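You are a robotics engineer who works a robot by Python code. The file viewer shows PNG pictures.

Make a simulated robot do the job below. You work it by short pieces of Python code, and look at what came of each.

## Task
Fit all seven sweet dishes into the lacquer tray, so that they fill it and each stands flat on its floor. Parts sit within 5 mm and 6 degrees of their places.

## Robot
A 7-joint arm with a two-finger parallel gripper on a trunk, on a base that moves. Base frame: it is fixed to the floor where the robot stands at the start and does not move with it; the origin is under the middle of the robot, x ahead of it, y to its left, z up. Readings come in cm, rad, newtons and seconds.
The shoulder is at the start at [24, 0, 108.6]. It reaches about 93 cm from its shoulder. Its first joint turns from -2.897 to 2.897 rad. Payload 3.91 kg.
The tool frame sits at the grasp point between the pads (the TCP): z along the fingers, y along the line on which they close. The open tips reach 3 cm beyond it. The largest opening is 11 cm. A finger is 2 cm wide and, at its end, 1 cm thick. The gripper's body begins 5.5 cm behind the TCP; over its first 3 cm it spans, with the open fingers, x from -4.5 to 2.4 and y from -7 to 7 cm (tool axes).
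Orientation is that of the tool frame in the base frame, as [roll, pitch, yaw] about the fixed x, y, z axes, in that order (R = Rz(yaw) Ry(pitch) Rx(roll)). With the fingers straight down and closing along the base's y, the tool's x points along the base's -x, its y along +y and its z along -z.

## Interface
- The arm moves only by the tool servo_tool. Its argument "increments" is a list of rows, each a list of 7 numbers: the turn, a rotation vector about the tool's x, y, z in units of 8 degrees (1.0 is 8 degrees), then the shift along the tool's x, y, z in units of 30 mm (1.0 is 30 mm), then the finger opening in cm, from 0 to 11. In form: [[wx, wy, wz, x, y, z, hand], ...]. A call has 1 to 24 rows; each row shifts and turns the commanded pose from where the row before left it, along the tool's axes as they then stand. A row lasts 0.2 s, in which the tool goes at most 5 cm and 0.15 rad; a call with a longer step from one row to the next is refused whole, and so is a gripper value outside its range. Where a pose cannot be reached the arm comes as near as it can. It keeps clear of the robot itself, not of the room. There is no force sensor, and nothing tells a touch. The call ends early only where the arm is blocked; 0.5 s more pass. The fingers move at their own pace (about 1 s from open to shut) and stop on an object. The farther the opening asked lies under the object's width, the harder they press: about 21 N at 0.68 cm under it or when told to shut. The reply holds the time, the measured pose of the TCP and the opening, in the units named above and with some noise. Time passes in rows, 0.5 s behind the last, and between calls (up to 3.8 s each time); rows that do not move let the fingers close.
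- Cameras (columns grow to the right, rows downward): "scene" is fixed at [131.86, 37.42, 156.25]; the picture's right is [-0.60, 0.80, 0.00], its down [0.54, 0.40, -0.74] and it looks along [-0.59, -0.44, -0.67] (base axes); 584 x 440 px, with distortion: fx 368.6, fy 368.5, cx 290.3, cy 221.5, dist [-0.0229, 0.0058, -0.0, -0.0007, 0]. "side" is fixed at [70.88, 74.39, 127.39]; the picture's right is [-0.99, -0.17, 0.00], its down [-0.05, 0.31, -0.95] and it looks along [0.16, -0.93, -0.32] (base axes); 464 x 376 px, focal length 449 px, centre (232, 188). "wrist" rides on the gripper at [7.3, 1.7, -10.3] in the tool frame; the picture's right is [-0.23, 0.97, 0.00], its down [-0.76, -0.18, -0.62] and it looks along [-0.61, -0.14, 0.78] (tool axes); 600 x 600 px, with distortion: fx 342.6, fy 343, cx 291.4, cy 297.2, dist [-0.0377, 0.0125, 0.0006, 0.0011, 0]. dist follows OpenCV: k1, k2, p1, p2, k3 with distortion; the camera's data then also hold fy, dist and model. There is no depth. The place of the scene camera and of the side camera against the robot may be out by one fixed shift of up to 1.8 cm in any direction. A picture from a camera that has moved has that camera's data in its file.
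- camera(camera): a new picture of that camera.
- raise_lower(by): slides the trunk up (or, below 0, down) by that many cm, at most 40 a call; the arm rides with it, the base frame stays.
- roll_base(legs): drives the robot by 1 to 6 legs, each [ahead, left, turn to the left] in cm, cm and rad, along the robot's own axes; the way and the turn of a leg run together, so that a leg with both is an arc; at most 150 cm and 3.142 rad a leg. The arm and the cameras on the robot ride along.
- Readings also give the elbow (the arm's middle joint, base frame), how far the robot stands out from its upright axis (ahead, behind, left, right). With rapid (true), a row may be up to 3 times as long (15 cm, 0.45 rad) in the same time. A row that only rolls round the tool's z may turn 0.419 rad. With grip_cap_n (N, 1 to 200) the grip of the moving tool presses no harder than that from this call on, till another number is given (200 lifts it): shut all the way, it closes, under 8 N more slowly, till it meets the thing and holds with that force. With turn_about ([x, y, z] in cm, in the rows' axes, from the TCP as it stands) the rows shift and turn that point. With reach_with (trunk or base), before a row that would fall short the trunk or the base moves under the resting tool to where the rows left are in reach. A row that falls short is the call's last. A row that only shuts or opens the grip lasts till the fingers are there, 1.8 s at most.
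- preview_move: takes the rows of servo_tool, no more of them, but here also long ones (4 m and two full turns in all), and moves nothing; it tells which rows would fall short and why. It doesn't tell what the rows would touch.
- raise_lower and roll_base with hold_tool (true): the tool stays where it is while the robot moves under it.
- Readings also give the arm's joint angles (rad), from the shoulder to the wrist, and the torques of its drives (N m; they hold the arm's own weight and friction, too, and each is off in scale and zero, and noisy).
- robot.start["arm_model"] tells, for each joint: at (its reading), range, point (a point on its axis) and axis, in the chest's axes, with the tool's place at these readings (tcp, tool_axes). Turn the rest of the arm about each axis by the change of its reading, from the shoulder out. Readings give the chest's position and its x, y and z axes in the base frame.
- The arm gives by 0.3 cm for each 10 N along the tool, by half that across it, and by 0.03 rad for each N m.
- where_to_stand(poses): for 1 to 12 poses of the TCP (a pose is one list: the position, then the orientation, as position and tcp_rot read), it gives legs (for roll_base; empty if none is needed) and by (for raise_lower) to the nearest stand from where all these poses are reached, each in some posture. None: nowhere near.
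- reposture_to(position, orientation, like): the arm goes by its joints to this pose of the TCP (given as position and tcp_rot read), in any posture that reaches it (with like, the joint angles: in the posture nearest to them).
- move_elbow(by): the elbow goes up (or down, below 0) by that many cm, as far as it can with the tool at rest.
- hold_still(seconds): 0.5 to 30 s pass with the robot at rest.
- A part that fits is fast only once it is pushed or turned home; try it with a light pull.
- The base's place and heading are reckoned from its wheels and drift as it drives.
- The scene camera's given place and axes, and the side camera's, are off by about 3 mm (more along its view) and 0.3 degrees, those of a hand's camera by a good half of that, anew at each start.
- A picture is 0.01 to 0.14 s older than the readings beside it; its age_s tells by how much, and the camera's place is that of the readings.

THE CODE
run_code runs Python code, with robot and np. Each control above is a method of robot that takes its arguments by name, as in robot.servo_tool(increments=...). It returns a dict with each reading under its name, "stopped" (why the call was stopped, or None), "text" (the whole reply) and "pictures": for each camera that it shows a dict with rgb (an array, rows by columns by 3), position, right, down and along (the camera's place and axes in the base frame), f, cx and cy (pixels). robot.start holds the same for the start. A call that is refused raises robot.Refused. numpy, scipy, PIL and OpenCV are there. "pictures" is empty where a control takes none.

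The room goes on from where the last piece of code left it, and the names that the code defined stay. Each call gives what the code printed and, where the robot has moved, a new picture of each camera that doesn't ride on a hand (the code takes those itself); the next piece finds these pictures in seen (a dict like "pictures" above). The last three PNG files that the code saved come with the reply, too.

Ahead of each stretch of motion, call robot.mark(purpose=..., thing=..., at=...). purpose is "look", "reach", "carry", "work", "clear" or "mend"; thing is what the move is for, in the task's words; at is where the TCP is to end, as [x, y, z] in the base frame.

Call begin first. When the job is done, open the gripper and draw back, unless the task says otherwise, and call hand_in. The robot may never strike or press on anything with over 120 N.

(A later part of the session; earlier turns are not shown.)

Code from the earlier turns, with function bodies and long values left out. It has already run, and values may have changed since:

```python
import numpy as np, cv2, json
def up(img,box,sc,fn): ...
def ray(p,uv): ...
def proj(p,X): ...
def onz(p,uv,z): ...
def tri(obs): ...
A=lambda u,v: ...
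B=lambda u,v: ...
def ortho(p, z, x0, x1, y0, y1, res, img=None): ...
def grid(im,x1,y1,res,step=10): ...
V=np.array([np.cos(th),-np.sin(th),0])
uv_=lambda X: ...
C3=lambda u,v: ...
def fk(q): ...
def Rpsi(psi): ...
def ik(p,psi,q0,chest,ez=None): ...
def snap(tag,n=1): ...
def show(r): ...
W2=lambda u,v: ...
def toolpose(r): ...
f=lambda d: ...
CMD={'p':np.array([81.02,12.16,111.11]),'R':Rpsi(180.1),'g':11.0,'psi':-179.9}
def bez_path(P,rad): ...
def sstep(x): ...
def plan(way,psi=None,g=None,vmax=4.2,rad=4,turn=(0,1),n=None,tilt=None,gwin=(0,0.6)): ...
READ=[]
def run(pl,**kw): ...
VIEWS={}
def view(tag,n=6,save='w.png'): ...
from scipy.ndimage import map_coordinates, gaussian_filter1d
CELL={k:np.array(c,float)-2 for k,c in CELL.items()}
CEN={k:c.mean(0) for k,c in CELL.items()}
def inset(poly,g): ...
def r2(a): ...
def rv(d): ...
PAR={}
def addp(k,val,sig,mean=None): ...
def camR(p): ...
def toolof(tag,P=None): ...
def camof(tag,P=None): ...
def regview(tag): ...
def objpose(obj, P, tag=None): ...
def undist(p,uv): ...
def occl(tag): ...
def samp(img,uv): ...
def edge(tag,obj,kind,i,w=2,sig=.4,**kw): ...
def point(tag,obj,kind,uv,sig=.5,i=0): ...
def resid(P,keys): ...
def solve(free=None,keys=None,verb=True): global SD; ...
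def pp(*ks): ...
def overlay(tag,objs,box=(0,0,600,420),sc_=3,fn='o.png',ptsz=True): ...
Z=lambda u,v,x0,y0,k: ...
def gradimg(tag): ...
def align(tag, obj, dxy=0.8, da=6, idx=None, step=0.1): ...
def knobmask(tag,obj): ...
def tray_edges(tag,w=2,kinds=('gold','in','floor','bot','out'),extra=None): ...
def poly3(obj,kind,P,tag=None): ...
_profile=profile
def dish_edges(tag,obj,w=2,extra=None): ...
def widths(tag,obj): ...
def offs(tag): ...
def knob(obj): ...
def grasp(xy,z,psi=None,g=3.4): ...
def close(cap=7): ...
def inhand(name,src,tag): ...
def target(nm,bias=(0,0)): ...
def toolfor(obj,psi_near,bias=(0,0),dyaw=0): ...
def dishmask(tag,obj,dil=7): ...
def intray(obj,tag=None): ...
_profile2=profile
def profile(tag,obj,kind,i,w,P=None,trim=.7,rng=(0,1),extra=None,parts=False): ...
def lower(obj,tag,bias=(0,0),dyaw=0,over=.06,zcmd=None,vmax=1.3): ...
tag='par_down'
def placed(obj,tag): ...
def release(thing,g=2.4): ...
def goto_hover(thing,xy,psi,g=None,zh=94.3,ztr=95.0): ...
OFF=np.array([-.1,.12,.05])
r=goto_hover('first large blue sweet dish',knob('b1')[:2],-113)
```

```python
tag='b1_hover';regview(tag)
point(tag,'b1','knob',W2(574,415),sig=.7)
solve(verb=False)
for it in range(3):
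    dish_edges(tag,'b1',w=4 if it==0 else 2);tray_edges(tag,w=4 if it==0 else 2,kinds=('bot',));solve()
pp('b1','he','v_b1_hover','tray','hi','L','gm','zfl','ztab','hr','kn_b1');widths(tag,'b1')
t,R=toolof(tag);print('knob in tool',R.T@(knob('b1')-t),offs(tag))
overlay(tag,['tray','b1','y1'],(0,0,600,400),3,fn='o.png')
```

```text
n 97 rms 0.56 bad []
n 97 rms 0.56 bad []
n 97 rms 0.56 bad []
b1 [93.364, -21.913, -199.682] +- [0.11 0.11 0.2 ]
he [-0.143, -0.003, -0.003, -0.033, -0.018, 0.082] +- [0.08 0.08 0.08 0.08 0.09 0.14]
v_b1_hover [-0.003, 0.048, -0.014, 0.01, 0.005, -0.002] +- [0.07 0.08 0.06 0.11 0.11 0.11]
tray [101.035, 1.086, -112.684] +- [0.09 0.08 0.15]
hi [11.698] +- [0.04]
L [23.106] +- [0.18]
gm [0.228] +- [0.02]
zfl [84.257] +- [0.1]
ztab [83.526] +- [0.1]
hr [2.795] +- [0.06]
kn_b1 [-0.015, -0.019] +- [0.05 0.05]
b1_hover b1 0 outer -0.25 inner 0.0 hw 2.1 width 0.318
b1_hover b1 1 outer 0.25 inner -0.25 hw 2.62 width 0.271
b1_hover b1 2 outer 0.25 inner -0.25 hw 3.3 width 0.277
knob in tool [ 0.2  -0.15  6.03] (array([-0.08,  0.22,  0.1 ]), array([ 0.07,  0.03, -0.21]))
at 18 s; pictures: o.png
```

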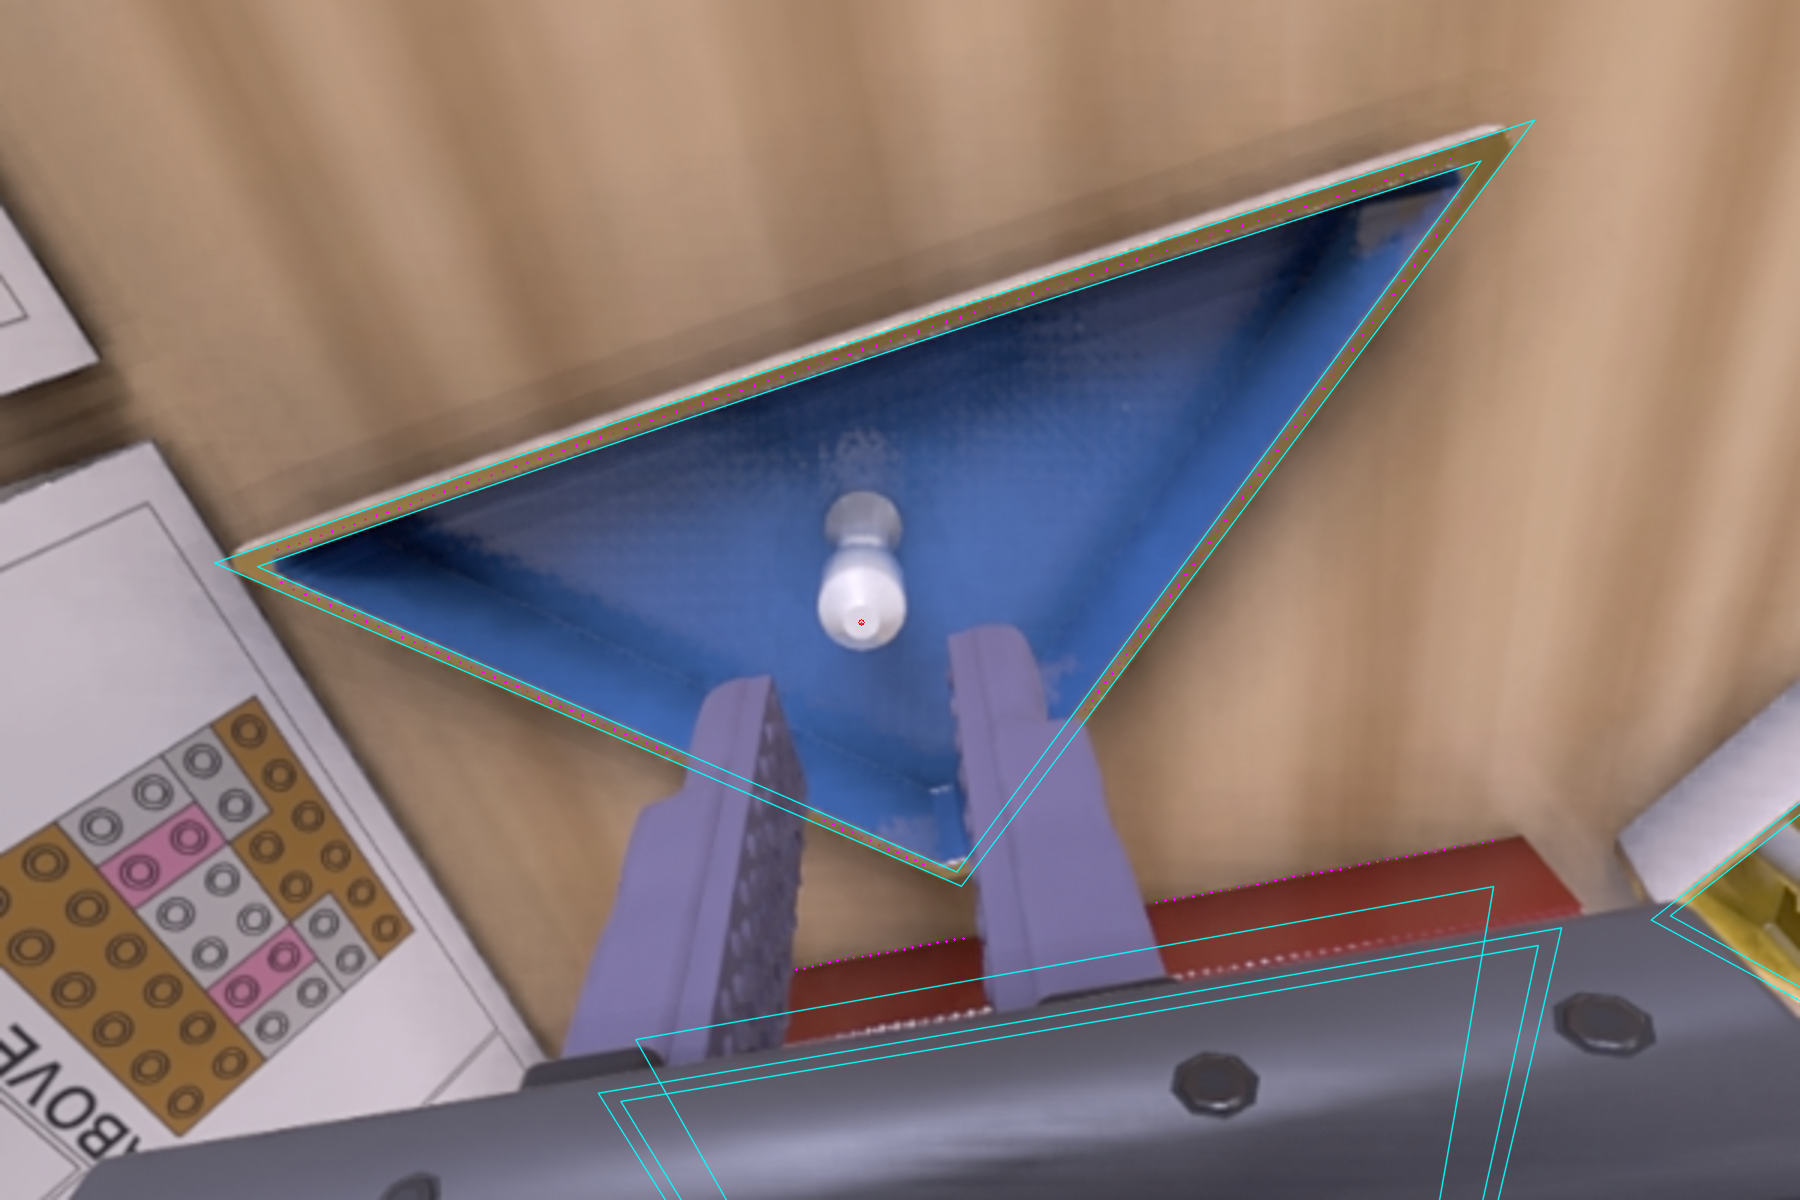

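```python
def pick(obj,tag,z=88.85,aim=(0,.06),g=None,cap=7):
    t,R=toolof(tag);dp=knob(obj)-R@np.r_[aim,0]-t;c0=CMD['p']
    pl=plan([[c0[0]+dp[0],c0[1]+dp[1],92.2],[c0[0]+dp[0],c0[1]+dp[1],z]],vmax=2,rad=.8,g=g,gwin=(0,.01))
    r=run(pl)
    if r['stopped']: return r
    return close(cap)
c=camof('b1_hover');print('poster base',uv_(onz(c,[W2(100,295),W2(362,705),W2(62,240)],83.7)))
r=pick('b1','b1_hover')
p=view('b1_grip')
```

```text
poster base [[ 11.69 107.7   83.7 ]
 [ 29.87 107.57  83.7 ]
 [ 10.14 107.8   83.7 ]]
t 19.1 rows 6 cmd [ 93.52 -22.15  88.85] read-cmd [-0.09  0.18  0.05] rot [-0.02  0.11  0.36] gap 2.37 q [-0.733, 1.756, 1.684, 1.908, 1.431, 1.407, 0.817] el [75.56, 9.07, 114.85] chest [37.05, -12.14, 108.6] []
t 20.3 rows 1 cmd [ 93.52 -22.15  88.85] read-cmd [-0.1   0.18  0.05] rot [-0.02  0.11  0.36] gap 1.48 q [-0.733, 1.756, 1.684, 1.908, 1.431, 1.407, 0.817] el [75.56, 9.32, 114.57] chest [37.05, -12.14, 108.6] []
at 20 s; pictures: scene, side, w.png
```

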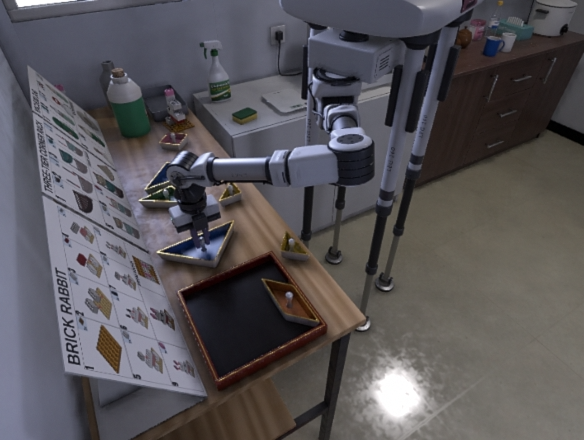

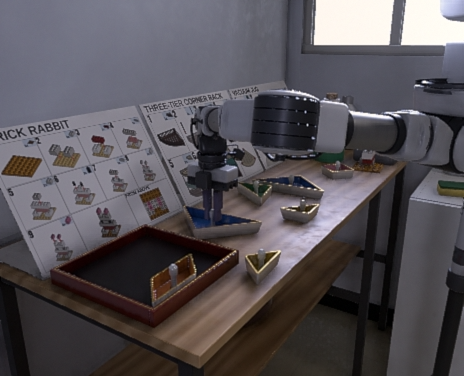

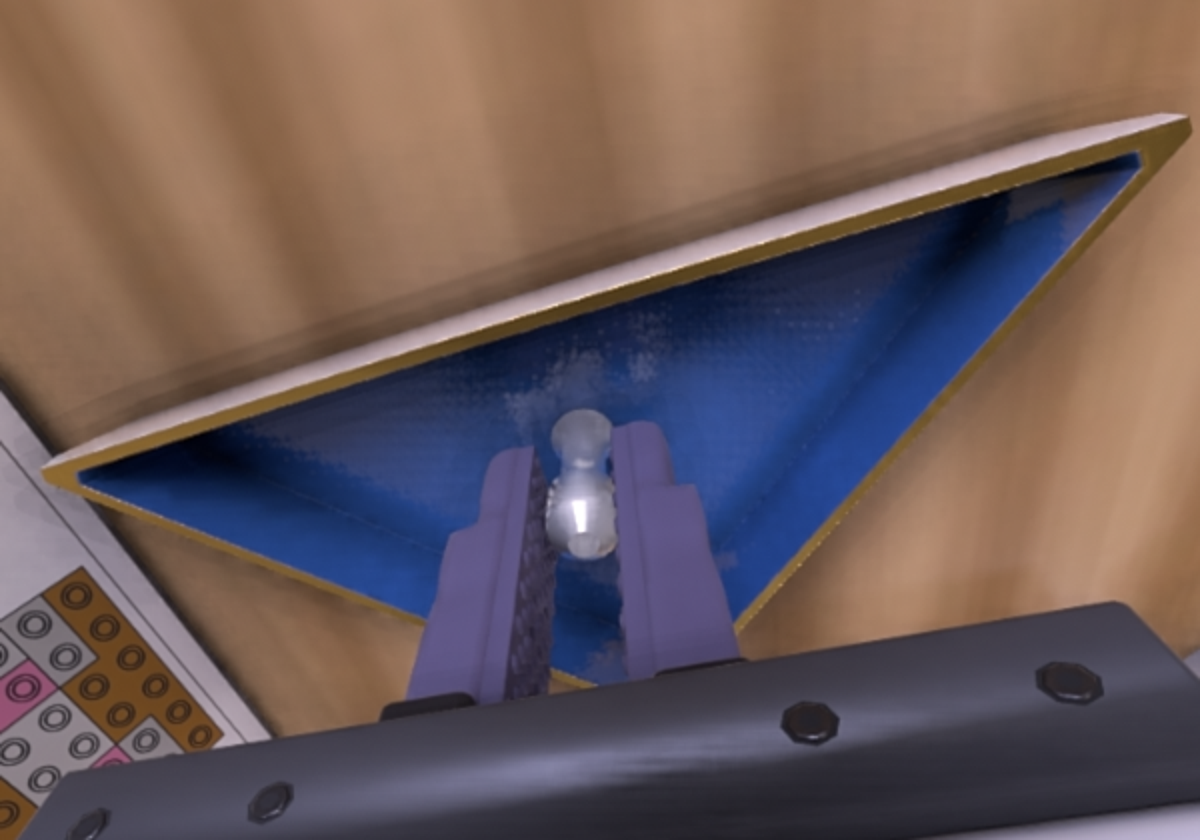

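```python
ONTAB=['y1','y2','g','b2','sq'];INTRAY=['par']
def clearance(pl,obj):
    # least gaps of the held dish along the rows: to the boards, and above knobs / rims that it overlaps
    nm=obj.split('@')[0];d=PAR[obj];c=(CELL[nm]-CEN[nm])*PAR['L'][0]/4;p=CMD['p'].copy();R=CMD['R'].copy();out=[]
    ks=[knob(k) for k in ONTAB if k!=nm]+[knob(k+'@t') for k in INTRAY]
    for row in pl['rows']:
        p=p+R@np.array(row[3:6])*3;R=R@rv(np.array(row[:3])*8);psi=np.degrees(np.arctan2(R[1,0],R[0,0]))
        o=p+OFF+R@d[:3];q=c@r2(psi+d[3]).T+o[:2];zb=o[2]-PAR['hr'][0]
        post=107+(zb-83.6)*.58-(q@V[:2]).max()
        kc=min([zb-k[2] for k in ks if cv2.pointPolygonTest(q.astype(np.float32),(float(k[0]),float(k[1])),True)>-1.6]+[9])
        out.append((round(zb,1),round(post,1),round(kc,1)))
    return out
def grip_fit(nm,tag,kuv=None):
    regview(tag);inhand(nm+'@h0',nm,tag)
    if kuv is not None: point(tag,nm+'@h0','knob',kuv,sig=1.)
    for it in range(3):
        dish_edges(tag,nm+'@h0',w=5 if it==0 else 2);solve(verb=it==2)
    pp(nm+'@h0','L','gm')
def carry_plan(nm,ztr=95.3,h=3.5,turn=(.12,.8),bias=(0,0),via=[],psi_near=None):
    T,psi=toolfor(nm+'@h0',CMD['psi']+(PAR['tray'][2]-PAR[nm][2]) if psi_near is None else psi_near,bias);c0=CMD['p'];hov=T-OFF+[0,0,h]
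    pl=plan([[c0[0],c0[1],ztr]]+via+[[hov[0],hov[1],ztr],hov],psi=psi,vmax=4,rad=2,turn=turn);pl['T']=T
    print(T,psi,len(pl['rows']),[tuple(float(a) for a in x) for x in clearance(pl,nm+'@h0')]);print(robot.preview_move(increments=pl['rows'][:24])['text'])
    return pl
grip_fit('b1','b1_grip',W2(584,542))
pl=carry_plan('b1',turn=(.13,.86))
```

```text
n 101 rms 0.55 bad []
b1@h0 [-0.006, 0.064, 2.616, -86.956, 0.151, 0.107] +- [0.08 0.08 0.06 0.21 0.36 0.37]
L [23.148] +- [0.17]
gm [0.233] +- [0.02]
[108.26  -1.86  89.63] -25.728422100053876 19 [(83.8, 0.9, 9.0), (84.8, 1.5, 9.0), (86.5, 2.4, 9.0), (88.5, 3.4, 9.0), (89.9, 3.7, 9.0), (89.9, 3.2, 9.0), (89.9, 3.0, 9.0), (89.9, 2.9, 9.0), (89.9, 3.0, 9.0), (89.9, 3.3, 9.0), (89.9, 3.8, 9.0), (89.9, 4.5, 9.0), (89.9, 5.2, 9.0), (89.9, 6.1, 9.0), (89.9, 7.1, 9.0), (89.9, 6.8, 9.0), (89.0, 6.0, 9.0), (88.1, 5.4, 9.0), (87.7, 5.2, 9.0)]
every row is in reach
at 20 s; pictures: scene, side
```

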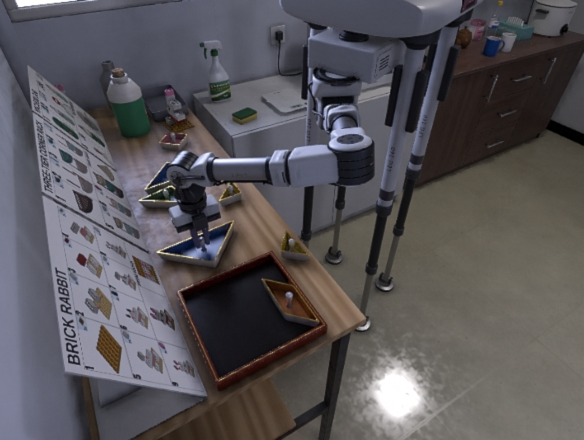

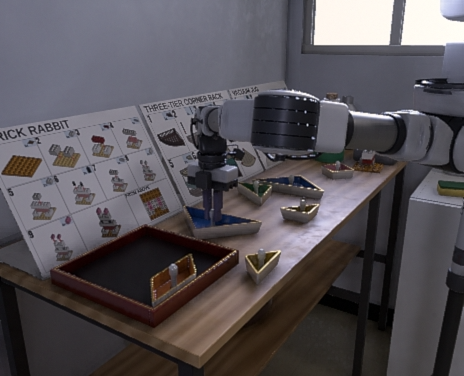

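```python
def scene_fit(tag,held=None,it=3,w0=4,verb=True,dishes=True):
    if 'v_'+tag not in PAR: regview(tag)
    for i in range(it):
        w=w0 if i==0 else 2;mk=np.zeros((600,600),np.uint8)
        if held: dish_edges(tag,held,w=w);mk=dishmask(tag,held)
        ms=mk.copy();kn=mk.copy()
        for k in INTRAY: ms|=dishmask(tag,k+'@t',3);kn|=knobmask(tag,k+'@t')
        tray_edges(tag,w=w,kinds=('floor','in'),extra=ms);tray_edges(tag,w=w,kinds=('gold','out'),extra=ms)
        if dishes:
            for k in INTRAY: dish_edges(tag,k+'@t',w=min(w,3),extra=kn)
        solve(verb=verb and i==it-1)
    for k in INTRAY: print(k,*intray(k+'@t'),end=' | ')
    if held: print('\nHELD',*intray(held,tag),'offs',*offs(tag));pp(held)
    pp('tray','hi','L','gm','zfl')
robot.mark(purpose='carry',thing='first large blue sweet dish',at=[float(x) for x in pl['T']])
r=run(pl)
p=view('b1_over');tag='b1_over'
addp('b1@h1',PAR['b1@h0'],[.1,.1,.05,2,.7,.7])
scene_fit(tag,'b1@h1')
overlay(tag,['tray','b1@h1','par@t'],(0,0,600,420),3,fn='o.png')
```

```text
t 24.6 rows 19 cmd [108.36  -1.98  93.08] read-cmd [-0.21  0.14  0.05] rot [0.02 0.12 0.12] gap 1.48 q [-0.785, 1.808, 1.763, 1.265, 1.285, 1.466, 0.009] el [74.27, 10.65, 116.27] chest [37.06, -12.14, 108.6] []
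n 112 rms 0.58 bad []
par [-0.08 -0.03  0.  ] [ 0.    0.   -0.32] | 
HELD [ 0.03 -0.11  3.49] [-0.72  0.21  0.08] offs [-0.12  0.14  0.02] [0.11 0.23 0.08]
b1@h1 [-0.025, 0.066, 2.601, -86.93, 0.17, 0.471] +- [0.05 0.06 0.04 0.21 0.49 0.4 ]
tray [101.089, 1.107, -112.658] +- [0.05 0.05 0.14]
hi [11.703] +- [0.03]
L [23.16] +- [0.17]
gm [0.234] +- [0.02]
zfl [84.188] +- [0.07]
at 25 s; pictures: scene, side, w.png, o.png
```

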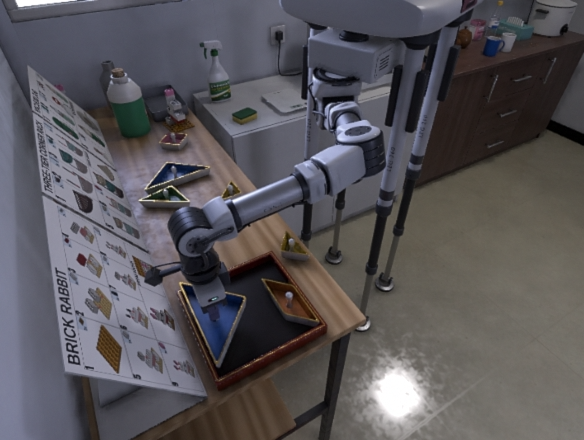

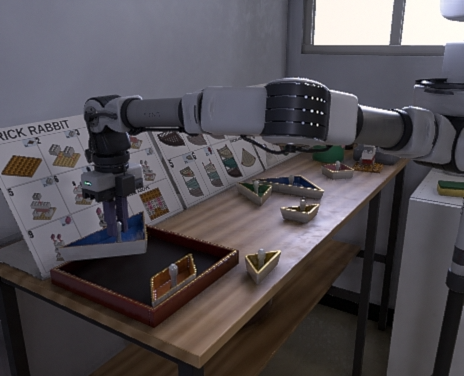

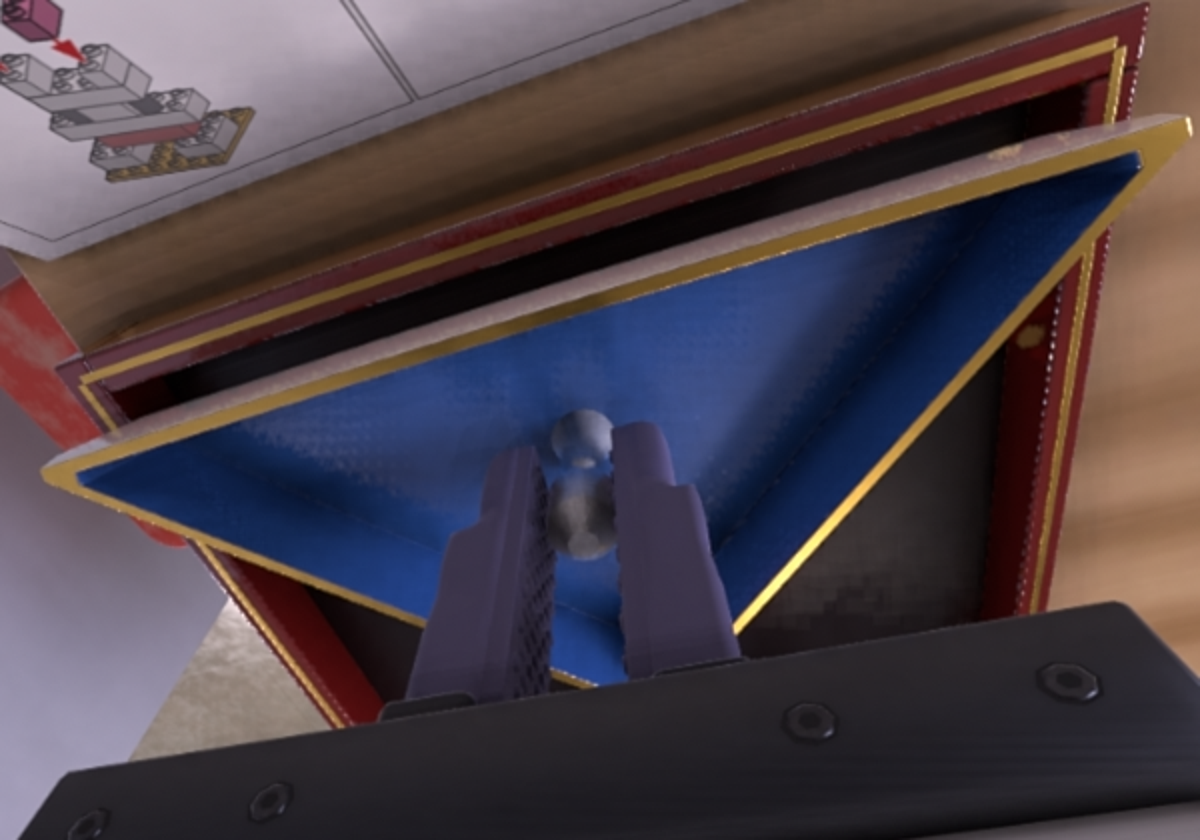

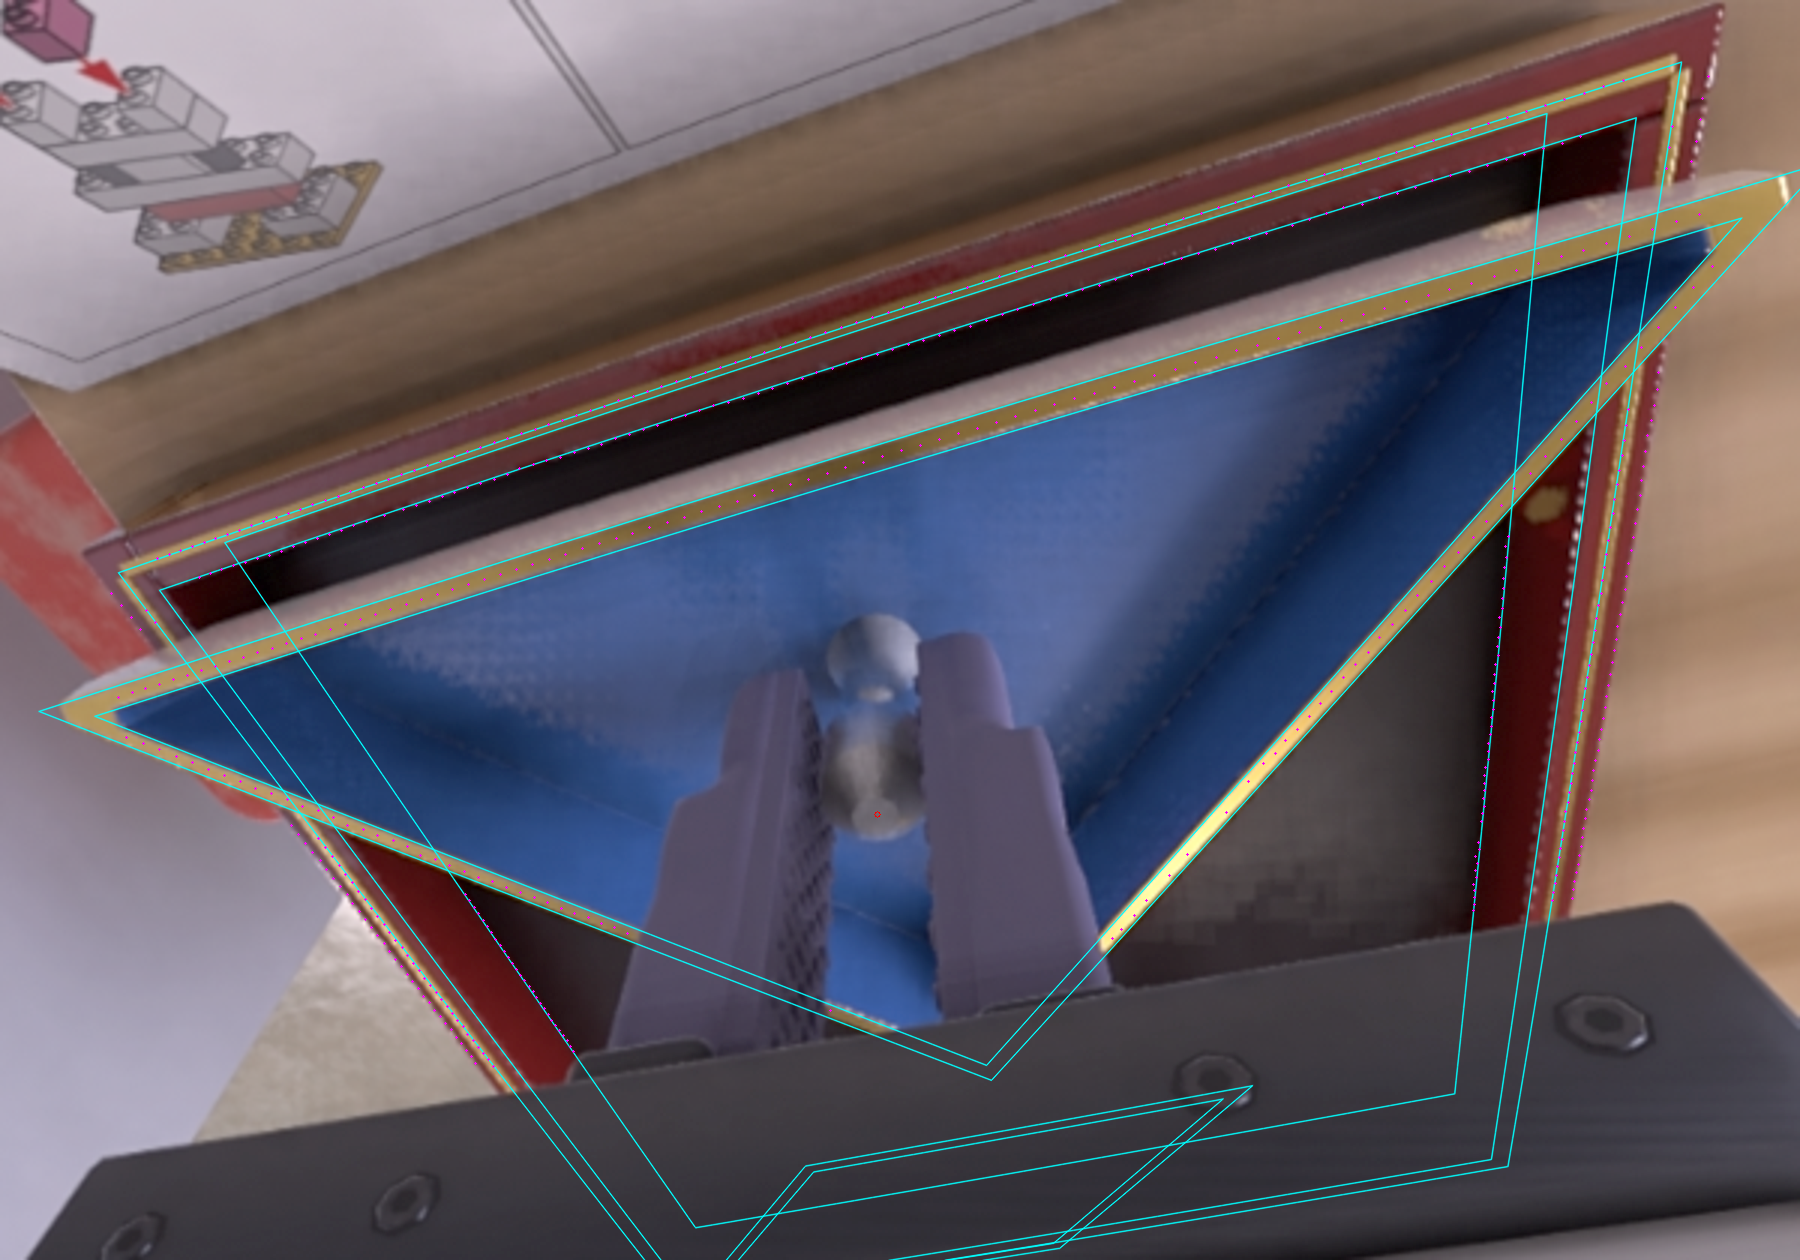

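```python
r=lower('b1@h1','b1_over',bias=(0,-.02),over=.08)
p=view('b1_down',save=None);tag='b1_down'
addp('b1@h2',PAR['b1@h1'],[.1,.1,.08,2,.7,.7])
scene_fit(tag,'b1@h2');print(r['joint torques'],READ[-2][1]['joint torques'])
overlay(tag,['tray','b1@h2','par@t'],(0,0,600,420),3,fn='o.png',ptsz=False)
```

```text
t 25.9 rows 6 cmd [108.45  -1.99  89.51] read-cmd [-0.15  0.32  0.23] rot [-0.01  0.07  0.2 ] gap 1.48 q [-0.78, 1.763, 1.794, 1.267, 1.318, 1.421, 0.003] el [74.64, 10.33, 114.92] chest [37.06, -12.13, 108.6] []
n 122 rms 0.59 bad []
par [-0.05 -0.05  0.  ] [ 0.    0.   -0.34] | 
HELD [-0.09  0.01  0.1 ] [0.38 0.32 0.03] offs [-0.04  0.22  0.16] [0.21 0.12 0.18]
b1@h2 [-0.011, 0.049, 2.565, -86.979, 0.205, -0.562] +- [0.05 0.06 0.04 0.21 0.46 0.32]
tray [101.126, 1.124, -112.636] +- [0.05 0.05 0.13]
hi [11.712] +- [0.03]
L [23.175] +- [0.17]
gm [0.234] +- [0.02]
zfl [84.152] +- [0.07]
[-0.96, 19.29, -8.49, -2.41, 0.2, -0.18, 0.1] [-1.6, 20.81, -9.28, -1.95, 0.06, -0.08, 0.1]
at 26 s; pictures: scene, side, o.png
```

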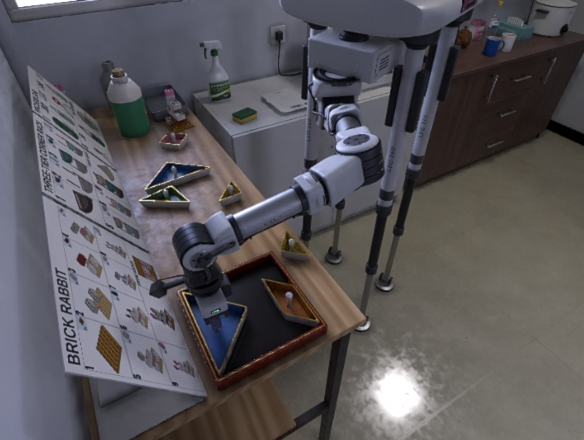

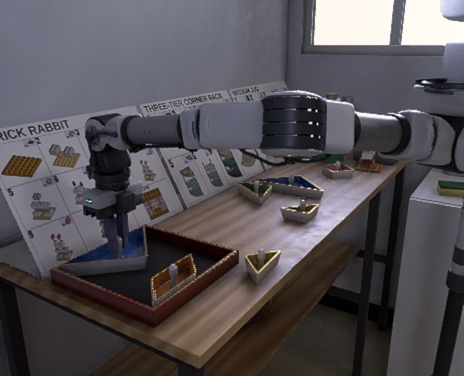

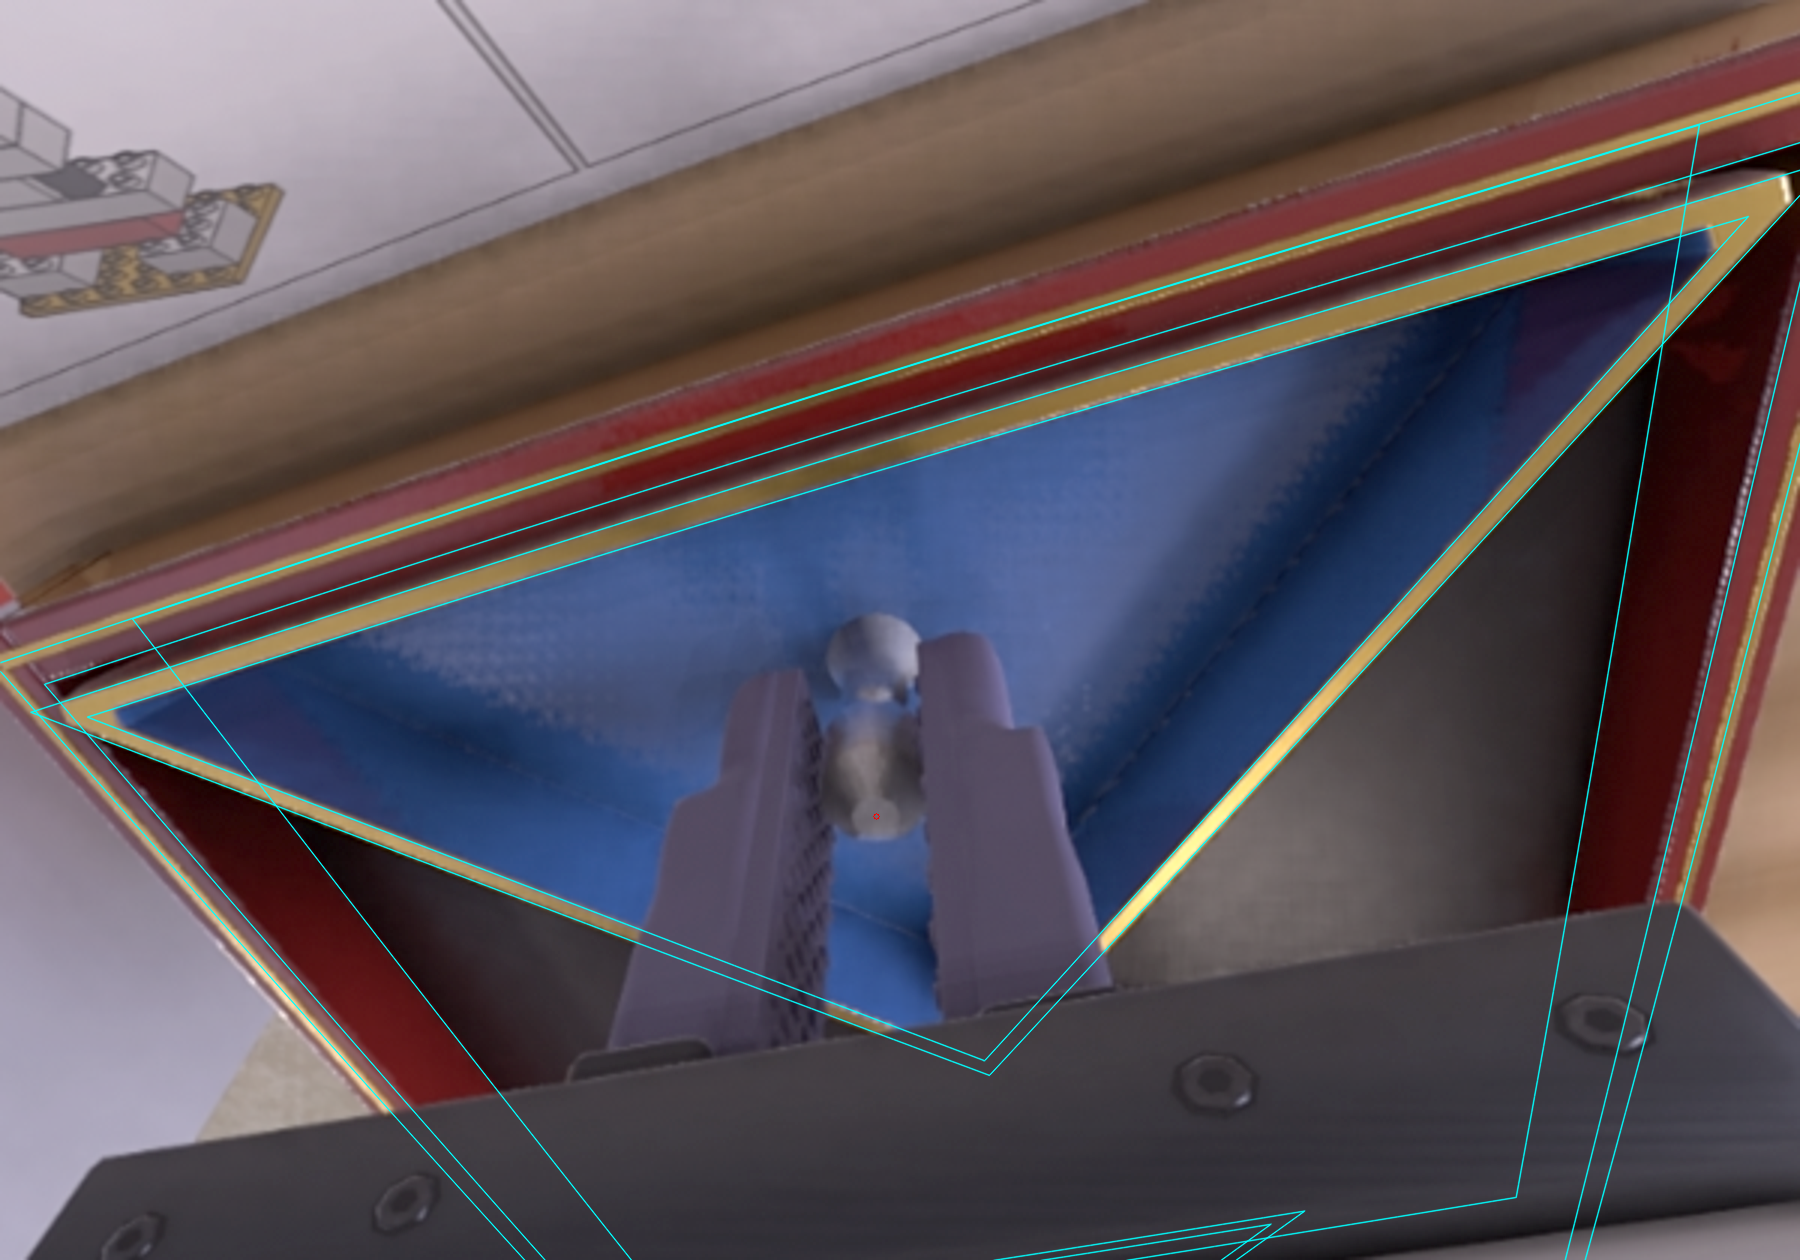

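```python
placed('b1@h2','b1_down');INTRAY.append('b1')
r=release('first large blue sweet dish',2.4)
r=goto_hover('first small yellow sweet dish',knob('y1')[:2],PAR['y1'][2]+90,g=2.1,zh=93.5)
p=view('y1_hover')
```

```text
t 26.7 rows 1 cmd [108.45  -1.99  89.51] read-cmd [-0.04  0.22  0.2 ] rot [-0.01  0.07  0.2 ] gap 2.37 q [-0.78, 1.761, 1.796, 1.267, 1.318, 1.419, 0.003] el [74.7, 10.45, 114.57] chest [37.04, -12.14, 108.6] []
every row is in reach [[108.5, -2.0, 90.2], [108.5, -2.0, 92.3], [106.9, -2.0, 94.9], [102.7, -2.2, 94.7], [98.6, -2.3, 94.5], [94.5, -2.5, 94.3]]
t 29.4 rows 11 cmd [80.  -3.  93.5] read-cmd [-0.11  0.33  0.01] rot [-0.07  0.08  0.04] gap 2.09 q [-1.477, 1.911, 1.543, 2.344, 1.302, 1.354, -0.511] el [53.63, 21.35, 120.75] chest [37.09, -12.17, 108.69] []
at 29 s; pictures: scene, side, w.png
```

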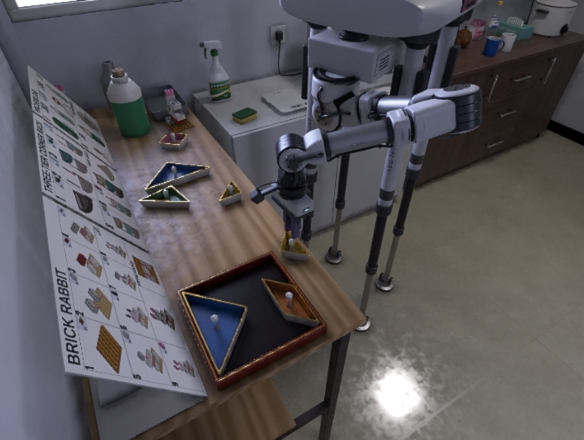

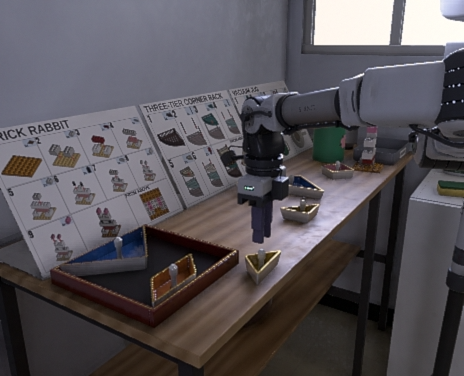

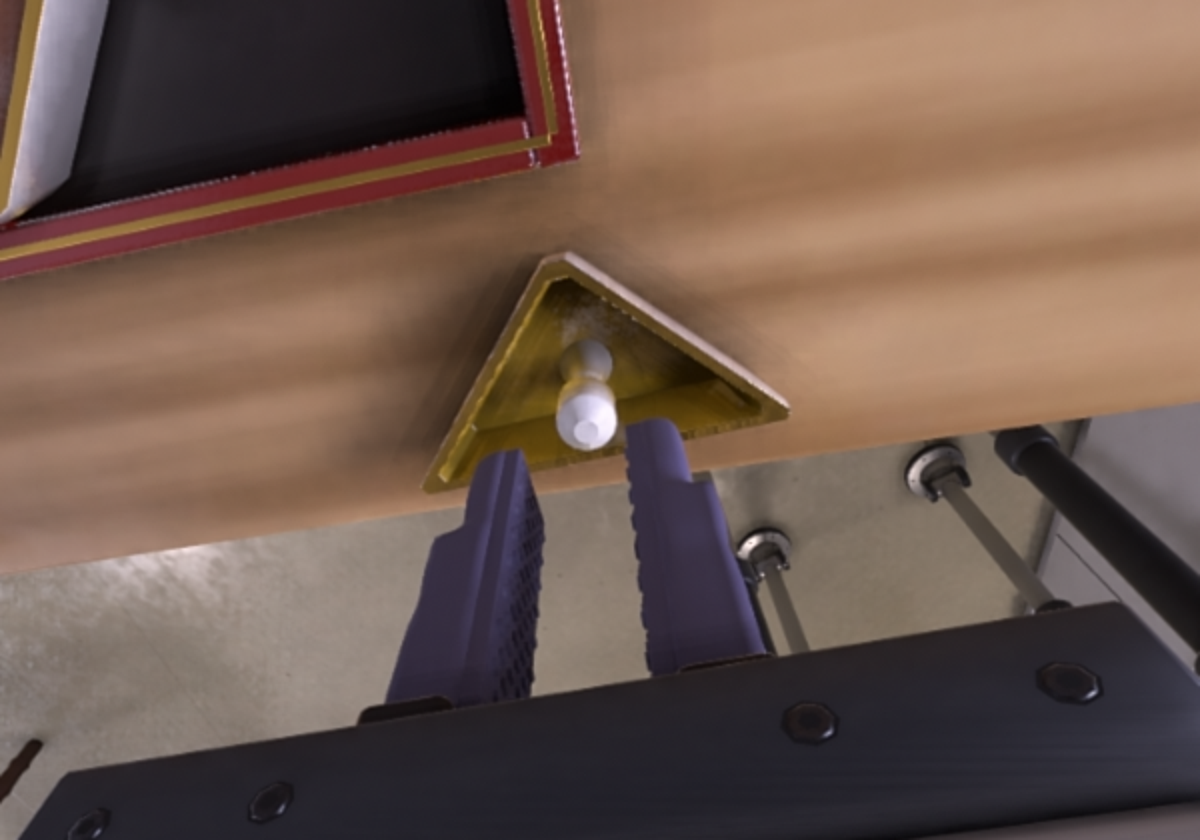

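```python
tag='y1_hover';regview(tag)
point(tag,'y1','knob',W2(587,432),sig=.7);point(tag,'tray','gold',W2(552,139),i=1,sig=.7)
solve(verb=False)
for it in range(3):
    dish_edges(tag,'y1',w=4 if it==0 else 2);scene_fit(tag,it=1,w0=4 if it==0 else 2,verb=it==2)
pp('y1','he','v_y1_hover','kn_y1');widths(tag,'y1')
t,R=toolof(tag);print('knob in tool',R.T@(knob('y1')-t),offs(tag));print((poly3('y1','i',PAR)-knob('y1'))@R)
overlay(tag,['tray','y1','par@t'],(0,0,450,300),4,fn='o.png')
```

```text
par [-0.13  0.04  0.  ] [ 0.    0.   -0.37] | b1 [-0.12  0.02  0.  ] [0.   0.   0.09] | tray [101.105, 1.113, -112.701] +- [0.04 0.04 0.12]
hi [11.718] +- [0.03]
L [23.306] +- [0.16]
gm [0.248] +- [0.02]
zfl [84.166] +- [0.06]
par [-0.12  0.03  0.  ] [ 0.    0.   -0.37] | b1 [-0.12  0.02  0.  ] [0.   0.   0.09] | tray [101.106, 1.112, -112.697] +- [0.04 0.04 0.12]
hi [11.718] +- [0.03]
L [23.269] +- [0.16]
gm [0.243] +- [0.02]
zfl [84.166] +- [0.06]
n 132 rms 0.65 bad []
par [-0.12  0.03  0.  ] [ 0.    0.   -0.37] | b1 [-0.12  0.02  0.  ] [0.   0.   0.09] | tray [101.106, 1.113, -112.698] +- [0.04 0.04 0.12]
hi [11.718] +- [0.03]
L [23.276] +- [0.16]
gm [0.244] +- [0.02]
zfl [84.166] +- [0.06]
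y1 [79.736, -2.914, -108.898] +- [0.05 0.05 0.21]
he [-0.145, 0.004, 0.025, -0.057, -0.061, 0.077] +- [0.05 0.05 0.05 0.07 0.07 0.11]
v_y1_hover [0.082, -0.036, 0.002, -0.012, 0.015, -0.015] +- [0.06 0.06 0.07 0.12 0.12 0.07]
kn_y1 [-0.036, 0.017] +- [0.03 0.04]
y1_hover y1 0 outer 0.75 inner -4.25 hw 2.42 width -0.01
y1_hover y1 1 outer 0.5 inner -0.25 hw 3.04 width 0.263
y1_hover y1 2 outer -0.5 inner 0.5 hw 2.89 width 0.352
knob in tool [0.04 0.14 5.29] (array([-0.21,  0.26,  0.09]), array([ 0.03,  0.15, -0.  ]))
[[-1.55 -4.84  2.08]
 [-1.56  4.9   2.08]
 [ 3.31  0.04  2.07]]
at 29 s; pictures: o.png
```

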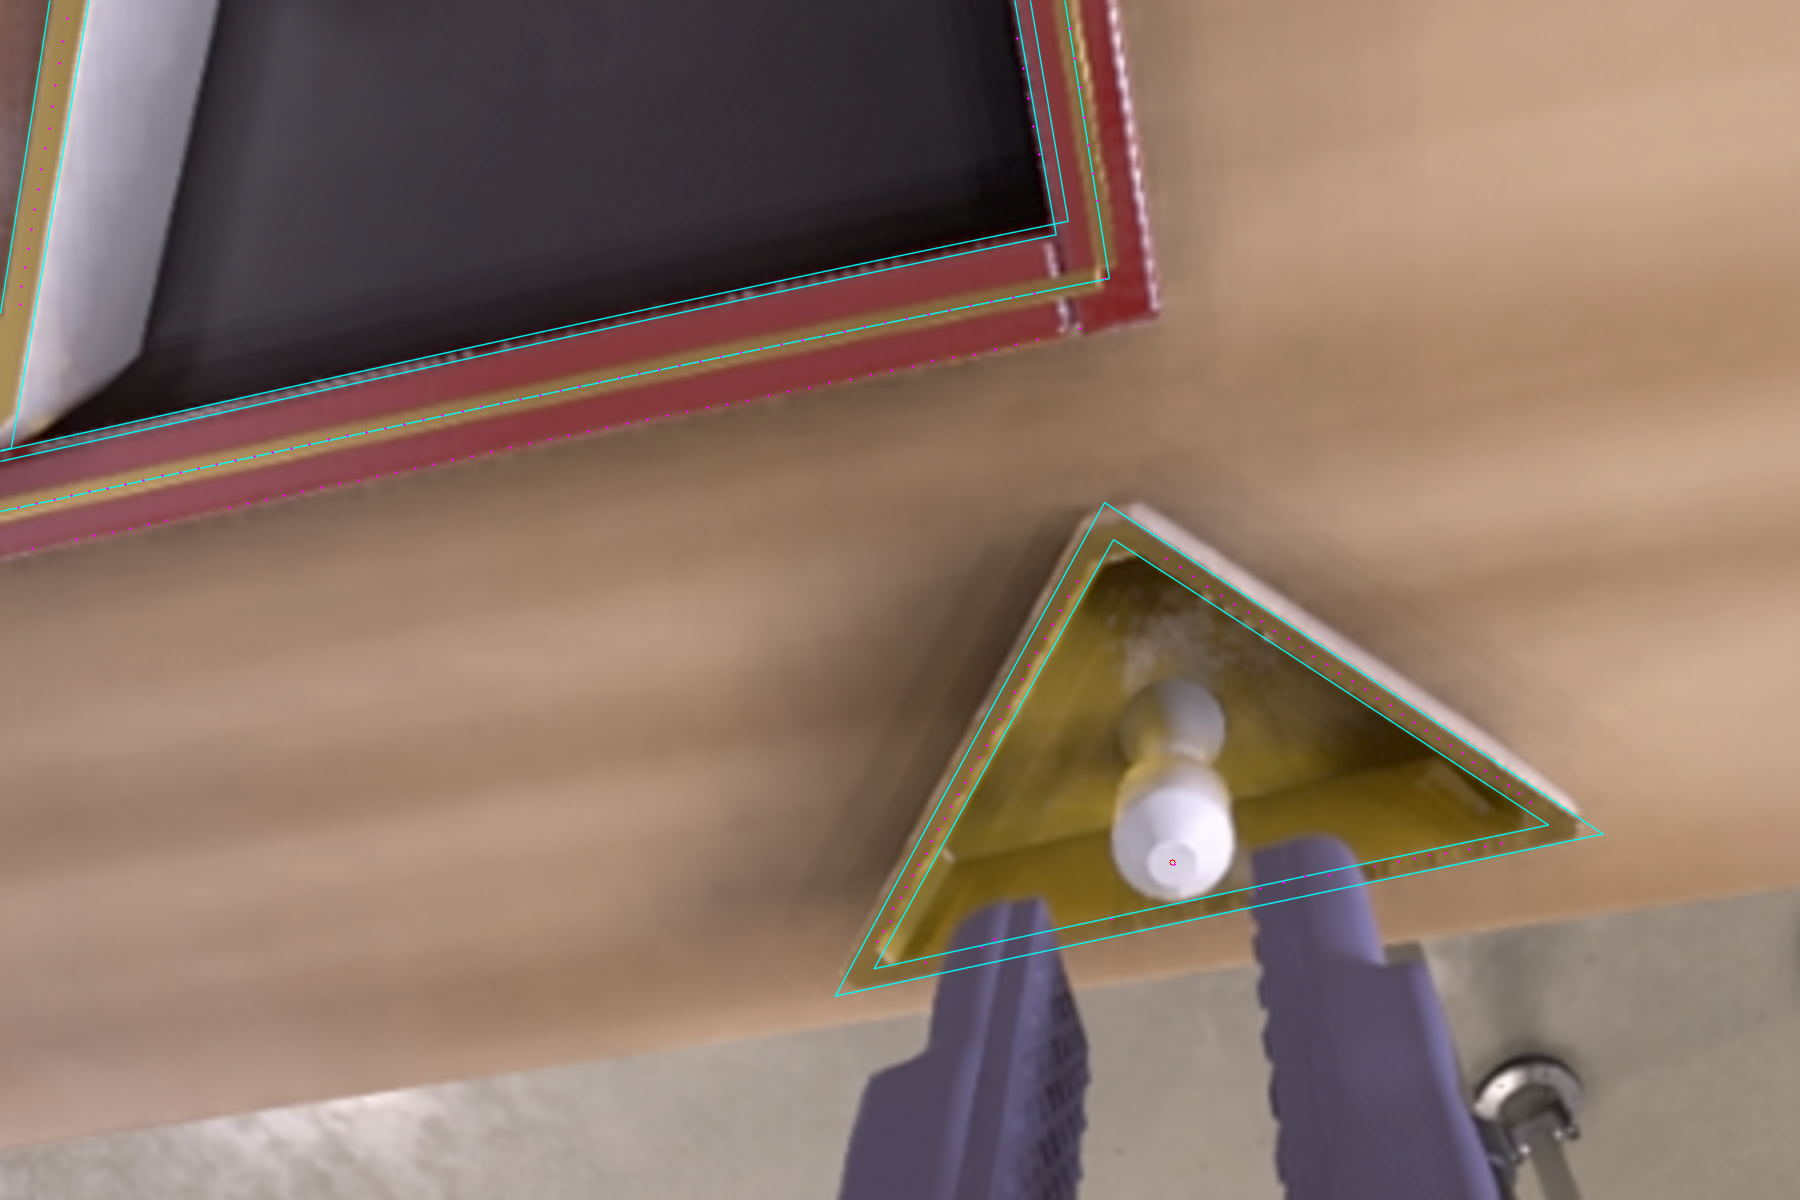

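```python
def occl(tag):
    p=VIEWS[tag]
    if 'mask2' not in p:
        m=np.zeros((600,600),np.uint8);cv2.fillPoly(m,[np.array([(0,428),(30,381),(560,298),(600,335),(600,600),(0,600)],np.int32)],1)
        g=p['read']['finger_gap']/2;c=camof(tag);t,R=toolof(tag)
        for sg in(-1,1):
            for (z0,z1,th_,hx) in((1,3.02,1.15,1.0),(-5.5,1.1,1.55,1.05),(-5.6,-5.3,2.2,1.6)):
                X=np.array([[x,sg*y+.05,z] for x in(-hx,hx) for y in(g,g+th_) for z in(z0,z1)])@R.T+t
                cv2.fillConvexPoly(m,cv2.convexHull(proj(c,X).astype(np.int32)),1)
        p['mask2']=cv2.dilate(m,np.ones((9,9),np.uint8))
    return p['mask2']
dish_edges('y1_hover','y1');solve()
r=pick('y1','y1_hover',z=89.0,aim=(.2,.06))
p=view('y1_grip',save=None)
grip_fit('y1','y1_grip')
overlay('y1_grip',['tray','y1@h0','par@t'],(0,0,500,380),3,fn='o.png')
pl=carry_plan('y1',ztr=95.3,turn=(.15,.85))
```

```text
n 132 rms 0.63 bad []
t 30.7 rows 4 cmd [79.8  -3.02 89.  ] read-cmd [-0.16  0.06  0.12] rot [-0.03  0.19  0.04] gap 2.09 q [-1.443, 1.866, 1.669, 2.361, 1.424, 1.293, -0.552] el [55.13, 21.72, 118.88] chest [37.08, -12.17, 108.69] []
t 31.6 rows 1 cmd [79.8  -3.02 89.  ] read-cmd [-0.15  0.07  0.12] rot [-0.03  0.19  0.04] gap 1.46 q [-1.443, 1.868, 1.669, 2.361, 1.424, 1.293, -0.552] el [55.13, 21.72, 118.88] chest [37.09, -12.17, 108.69] []
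n 135 rms 0.63 bad []
y1@h0 [0.113, 0.055, 2.812, -89.986, 0.144, -0.282] +- [0.05 0.04 0.07 0.32 0.83 0.84]
L [23.29] +- [0.15]
gm [0.246] +- [0.02]
[97.42  2.71 89.8 ] -22.711869129818695 10 [(84.0, 28.9, 9.0), (85.8, 29.9, 9.0), (88.8, 31.5, 9.0), (89.7, 29.5, 9.0), (89.7, 26.7, 9.0), (89.7, 24.0, 9.0), (89.7, 21.2, 0.7), (89.6, 18.9, 9.0), (88.3, 17.3, 9.0), (87.7, 16.9, 9.0)]
every row is in reach
at 32 s; pictures: scene, side, o.png
```

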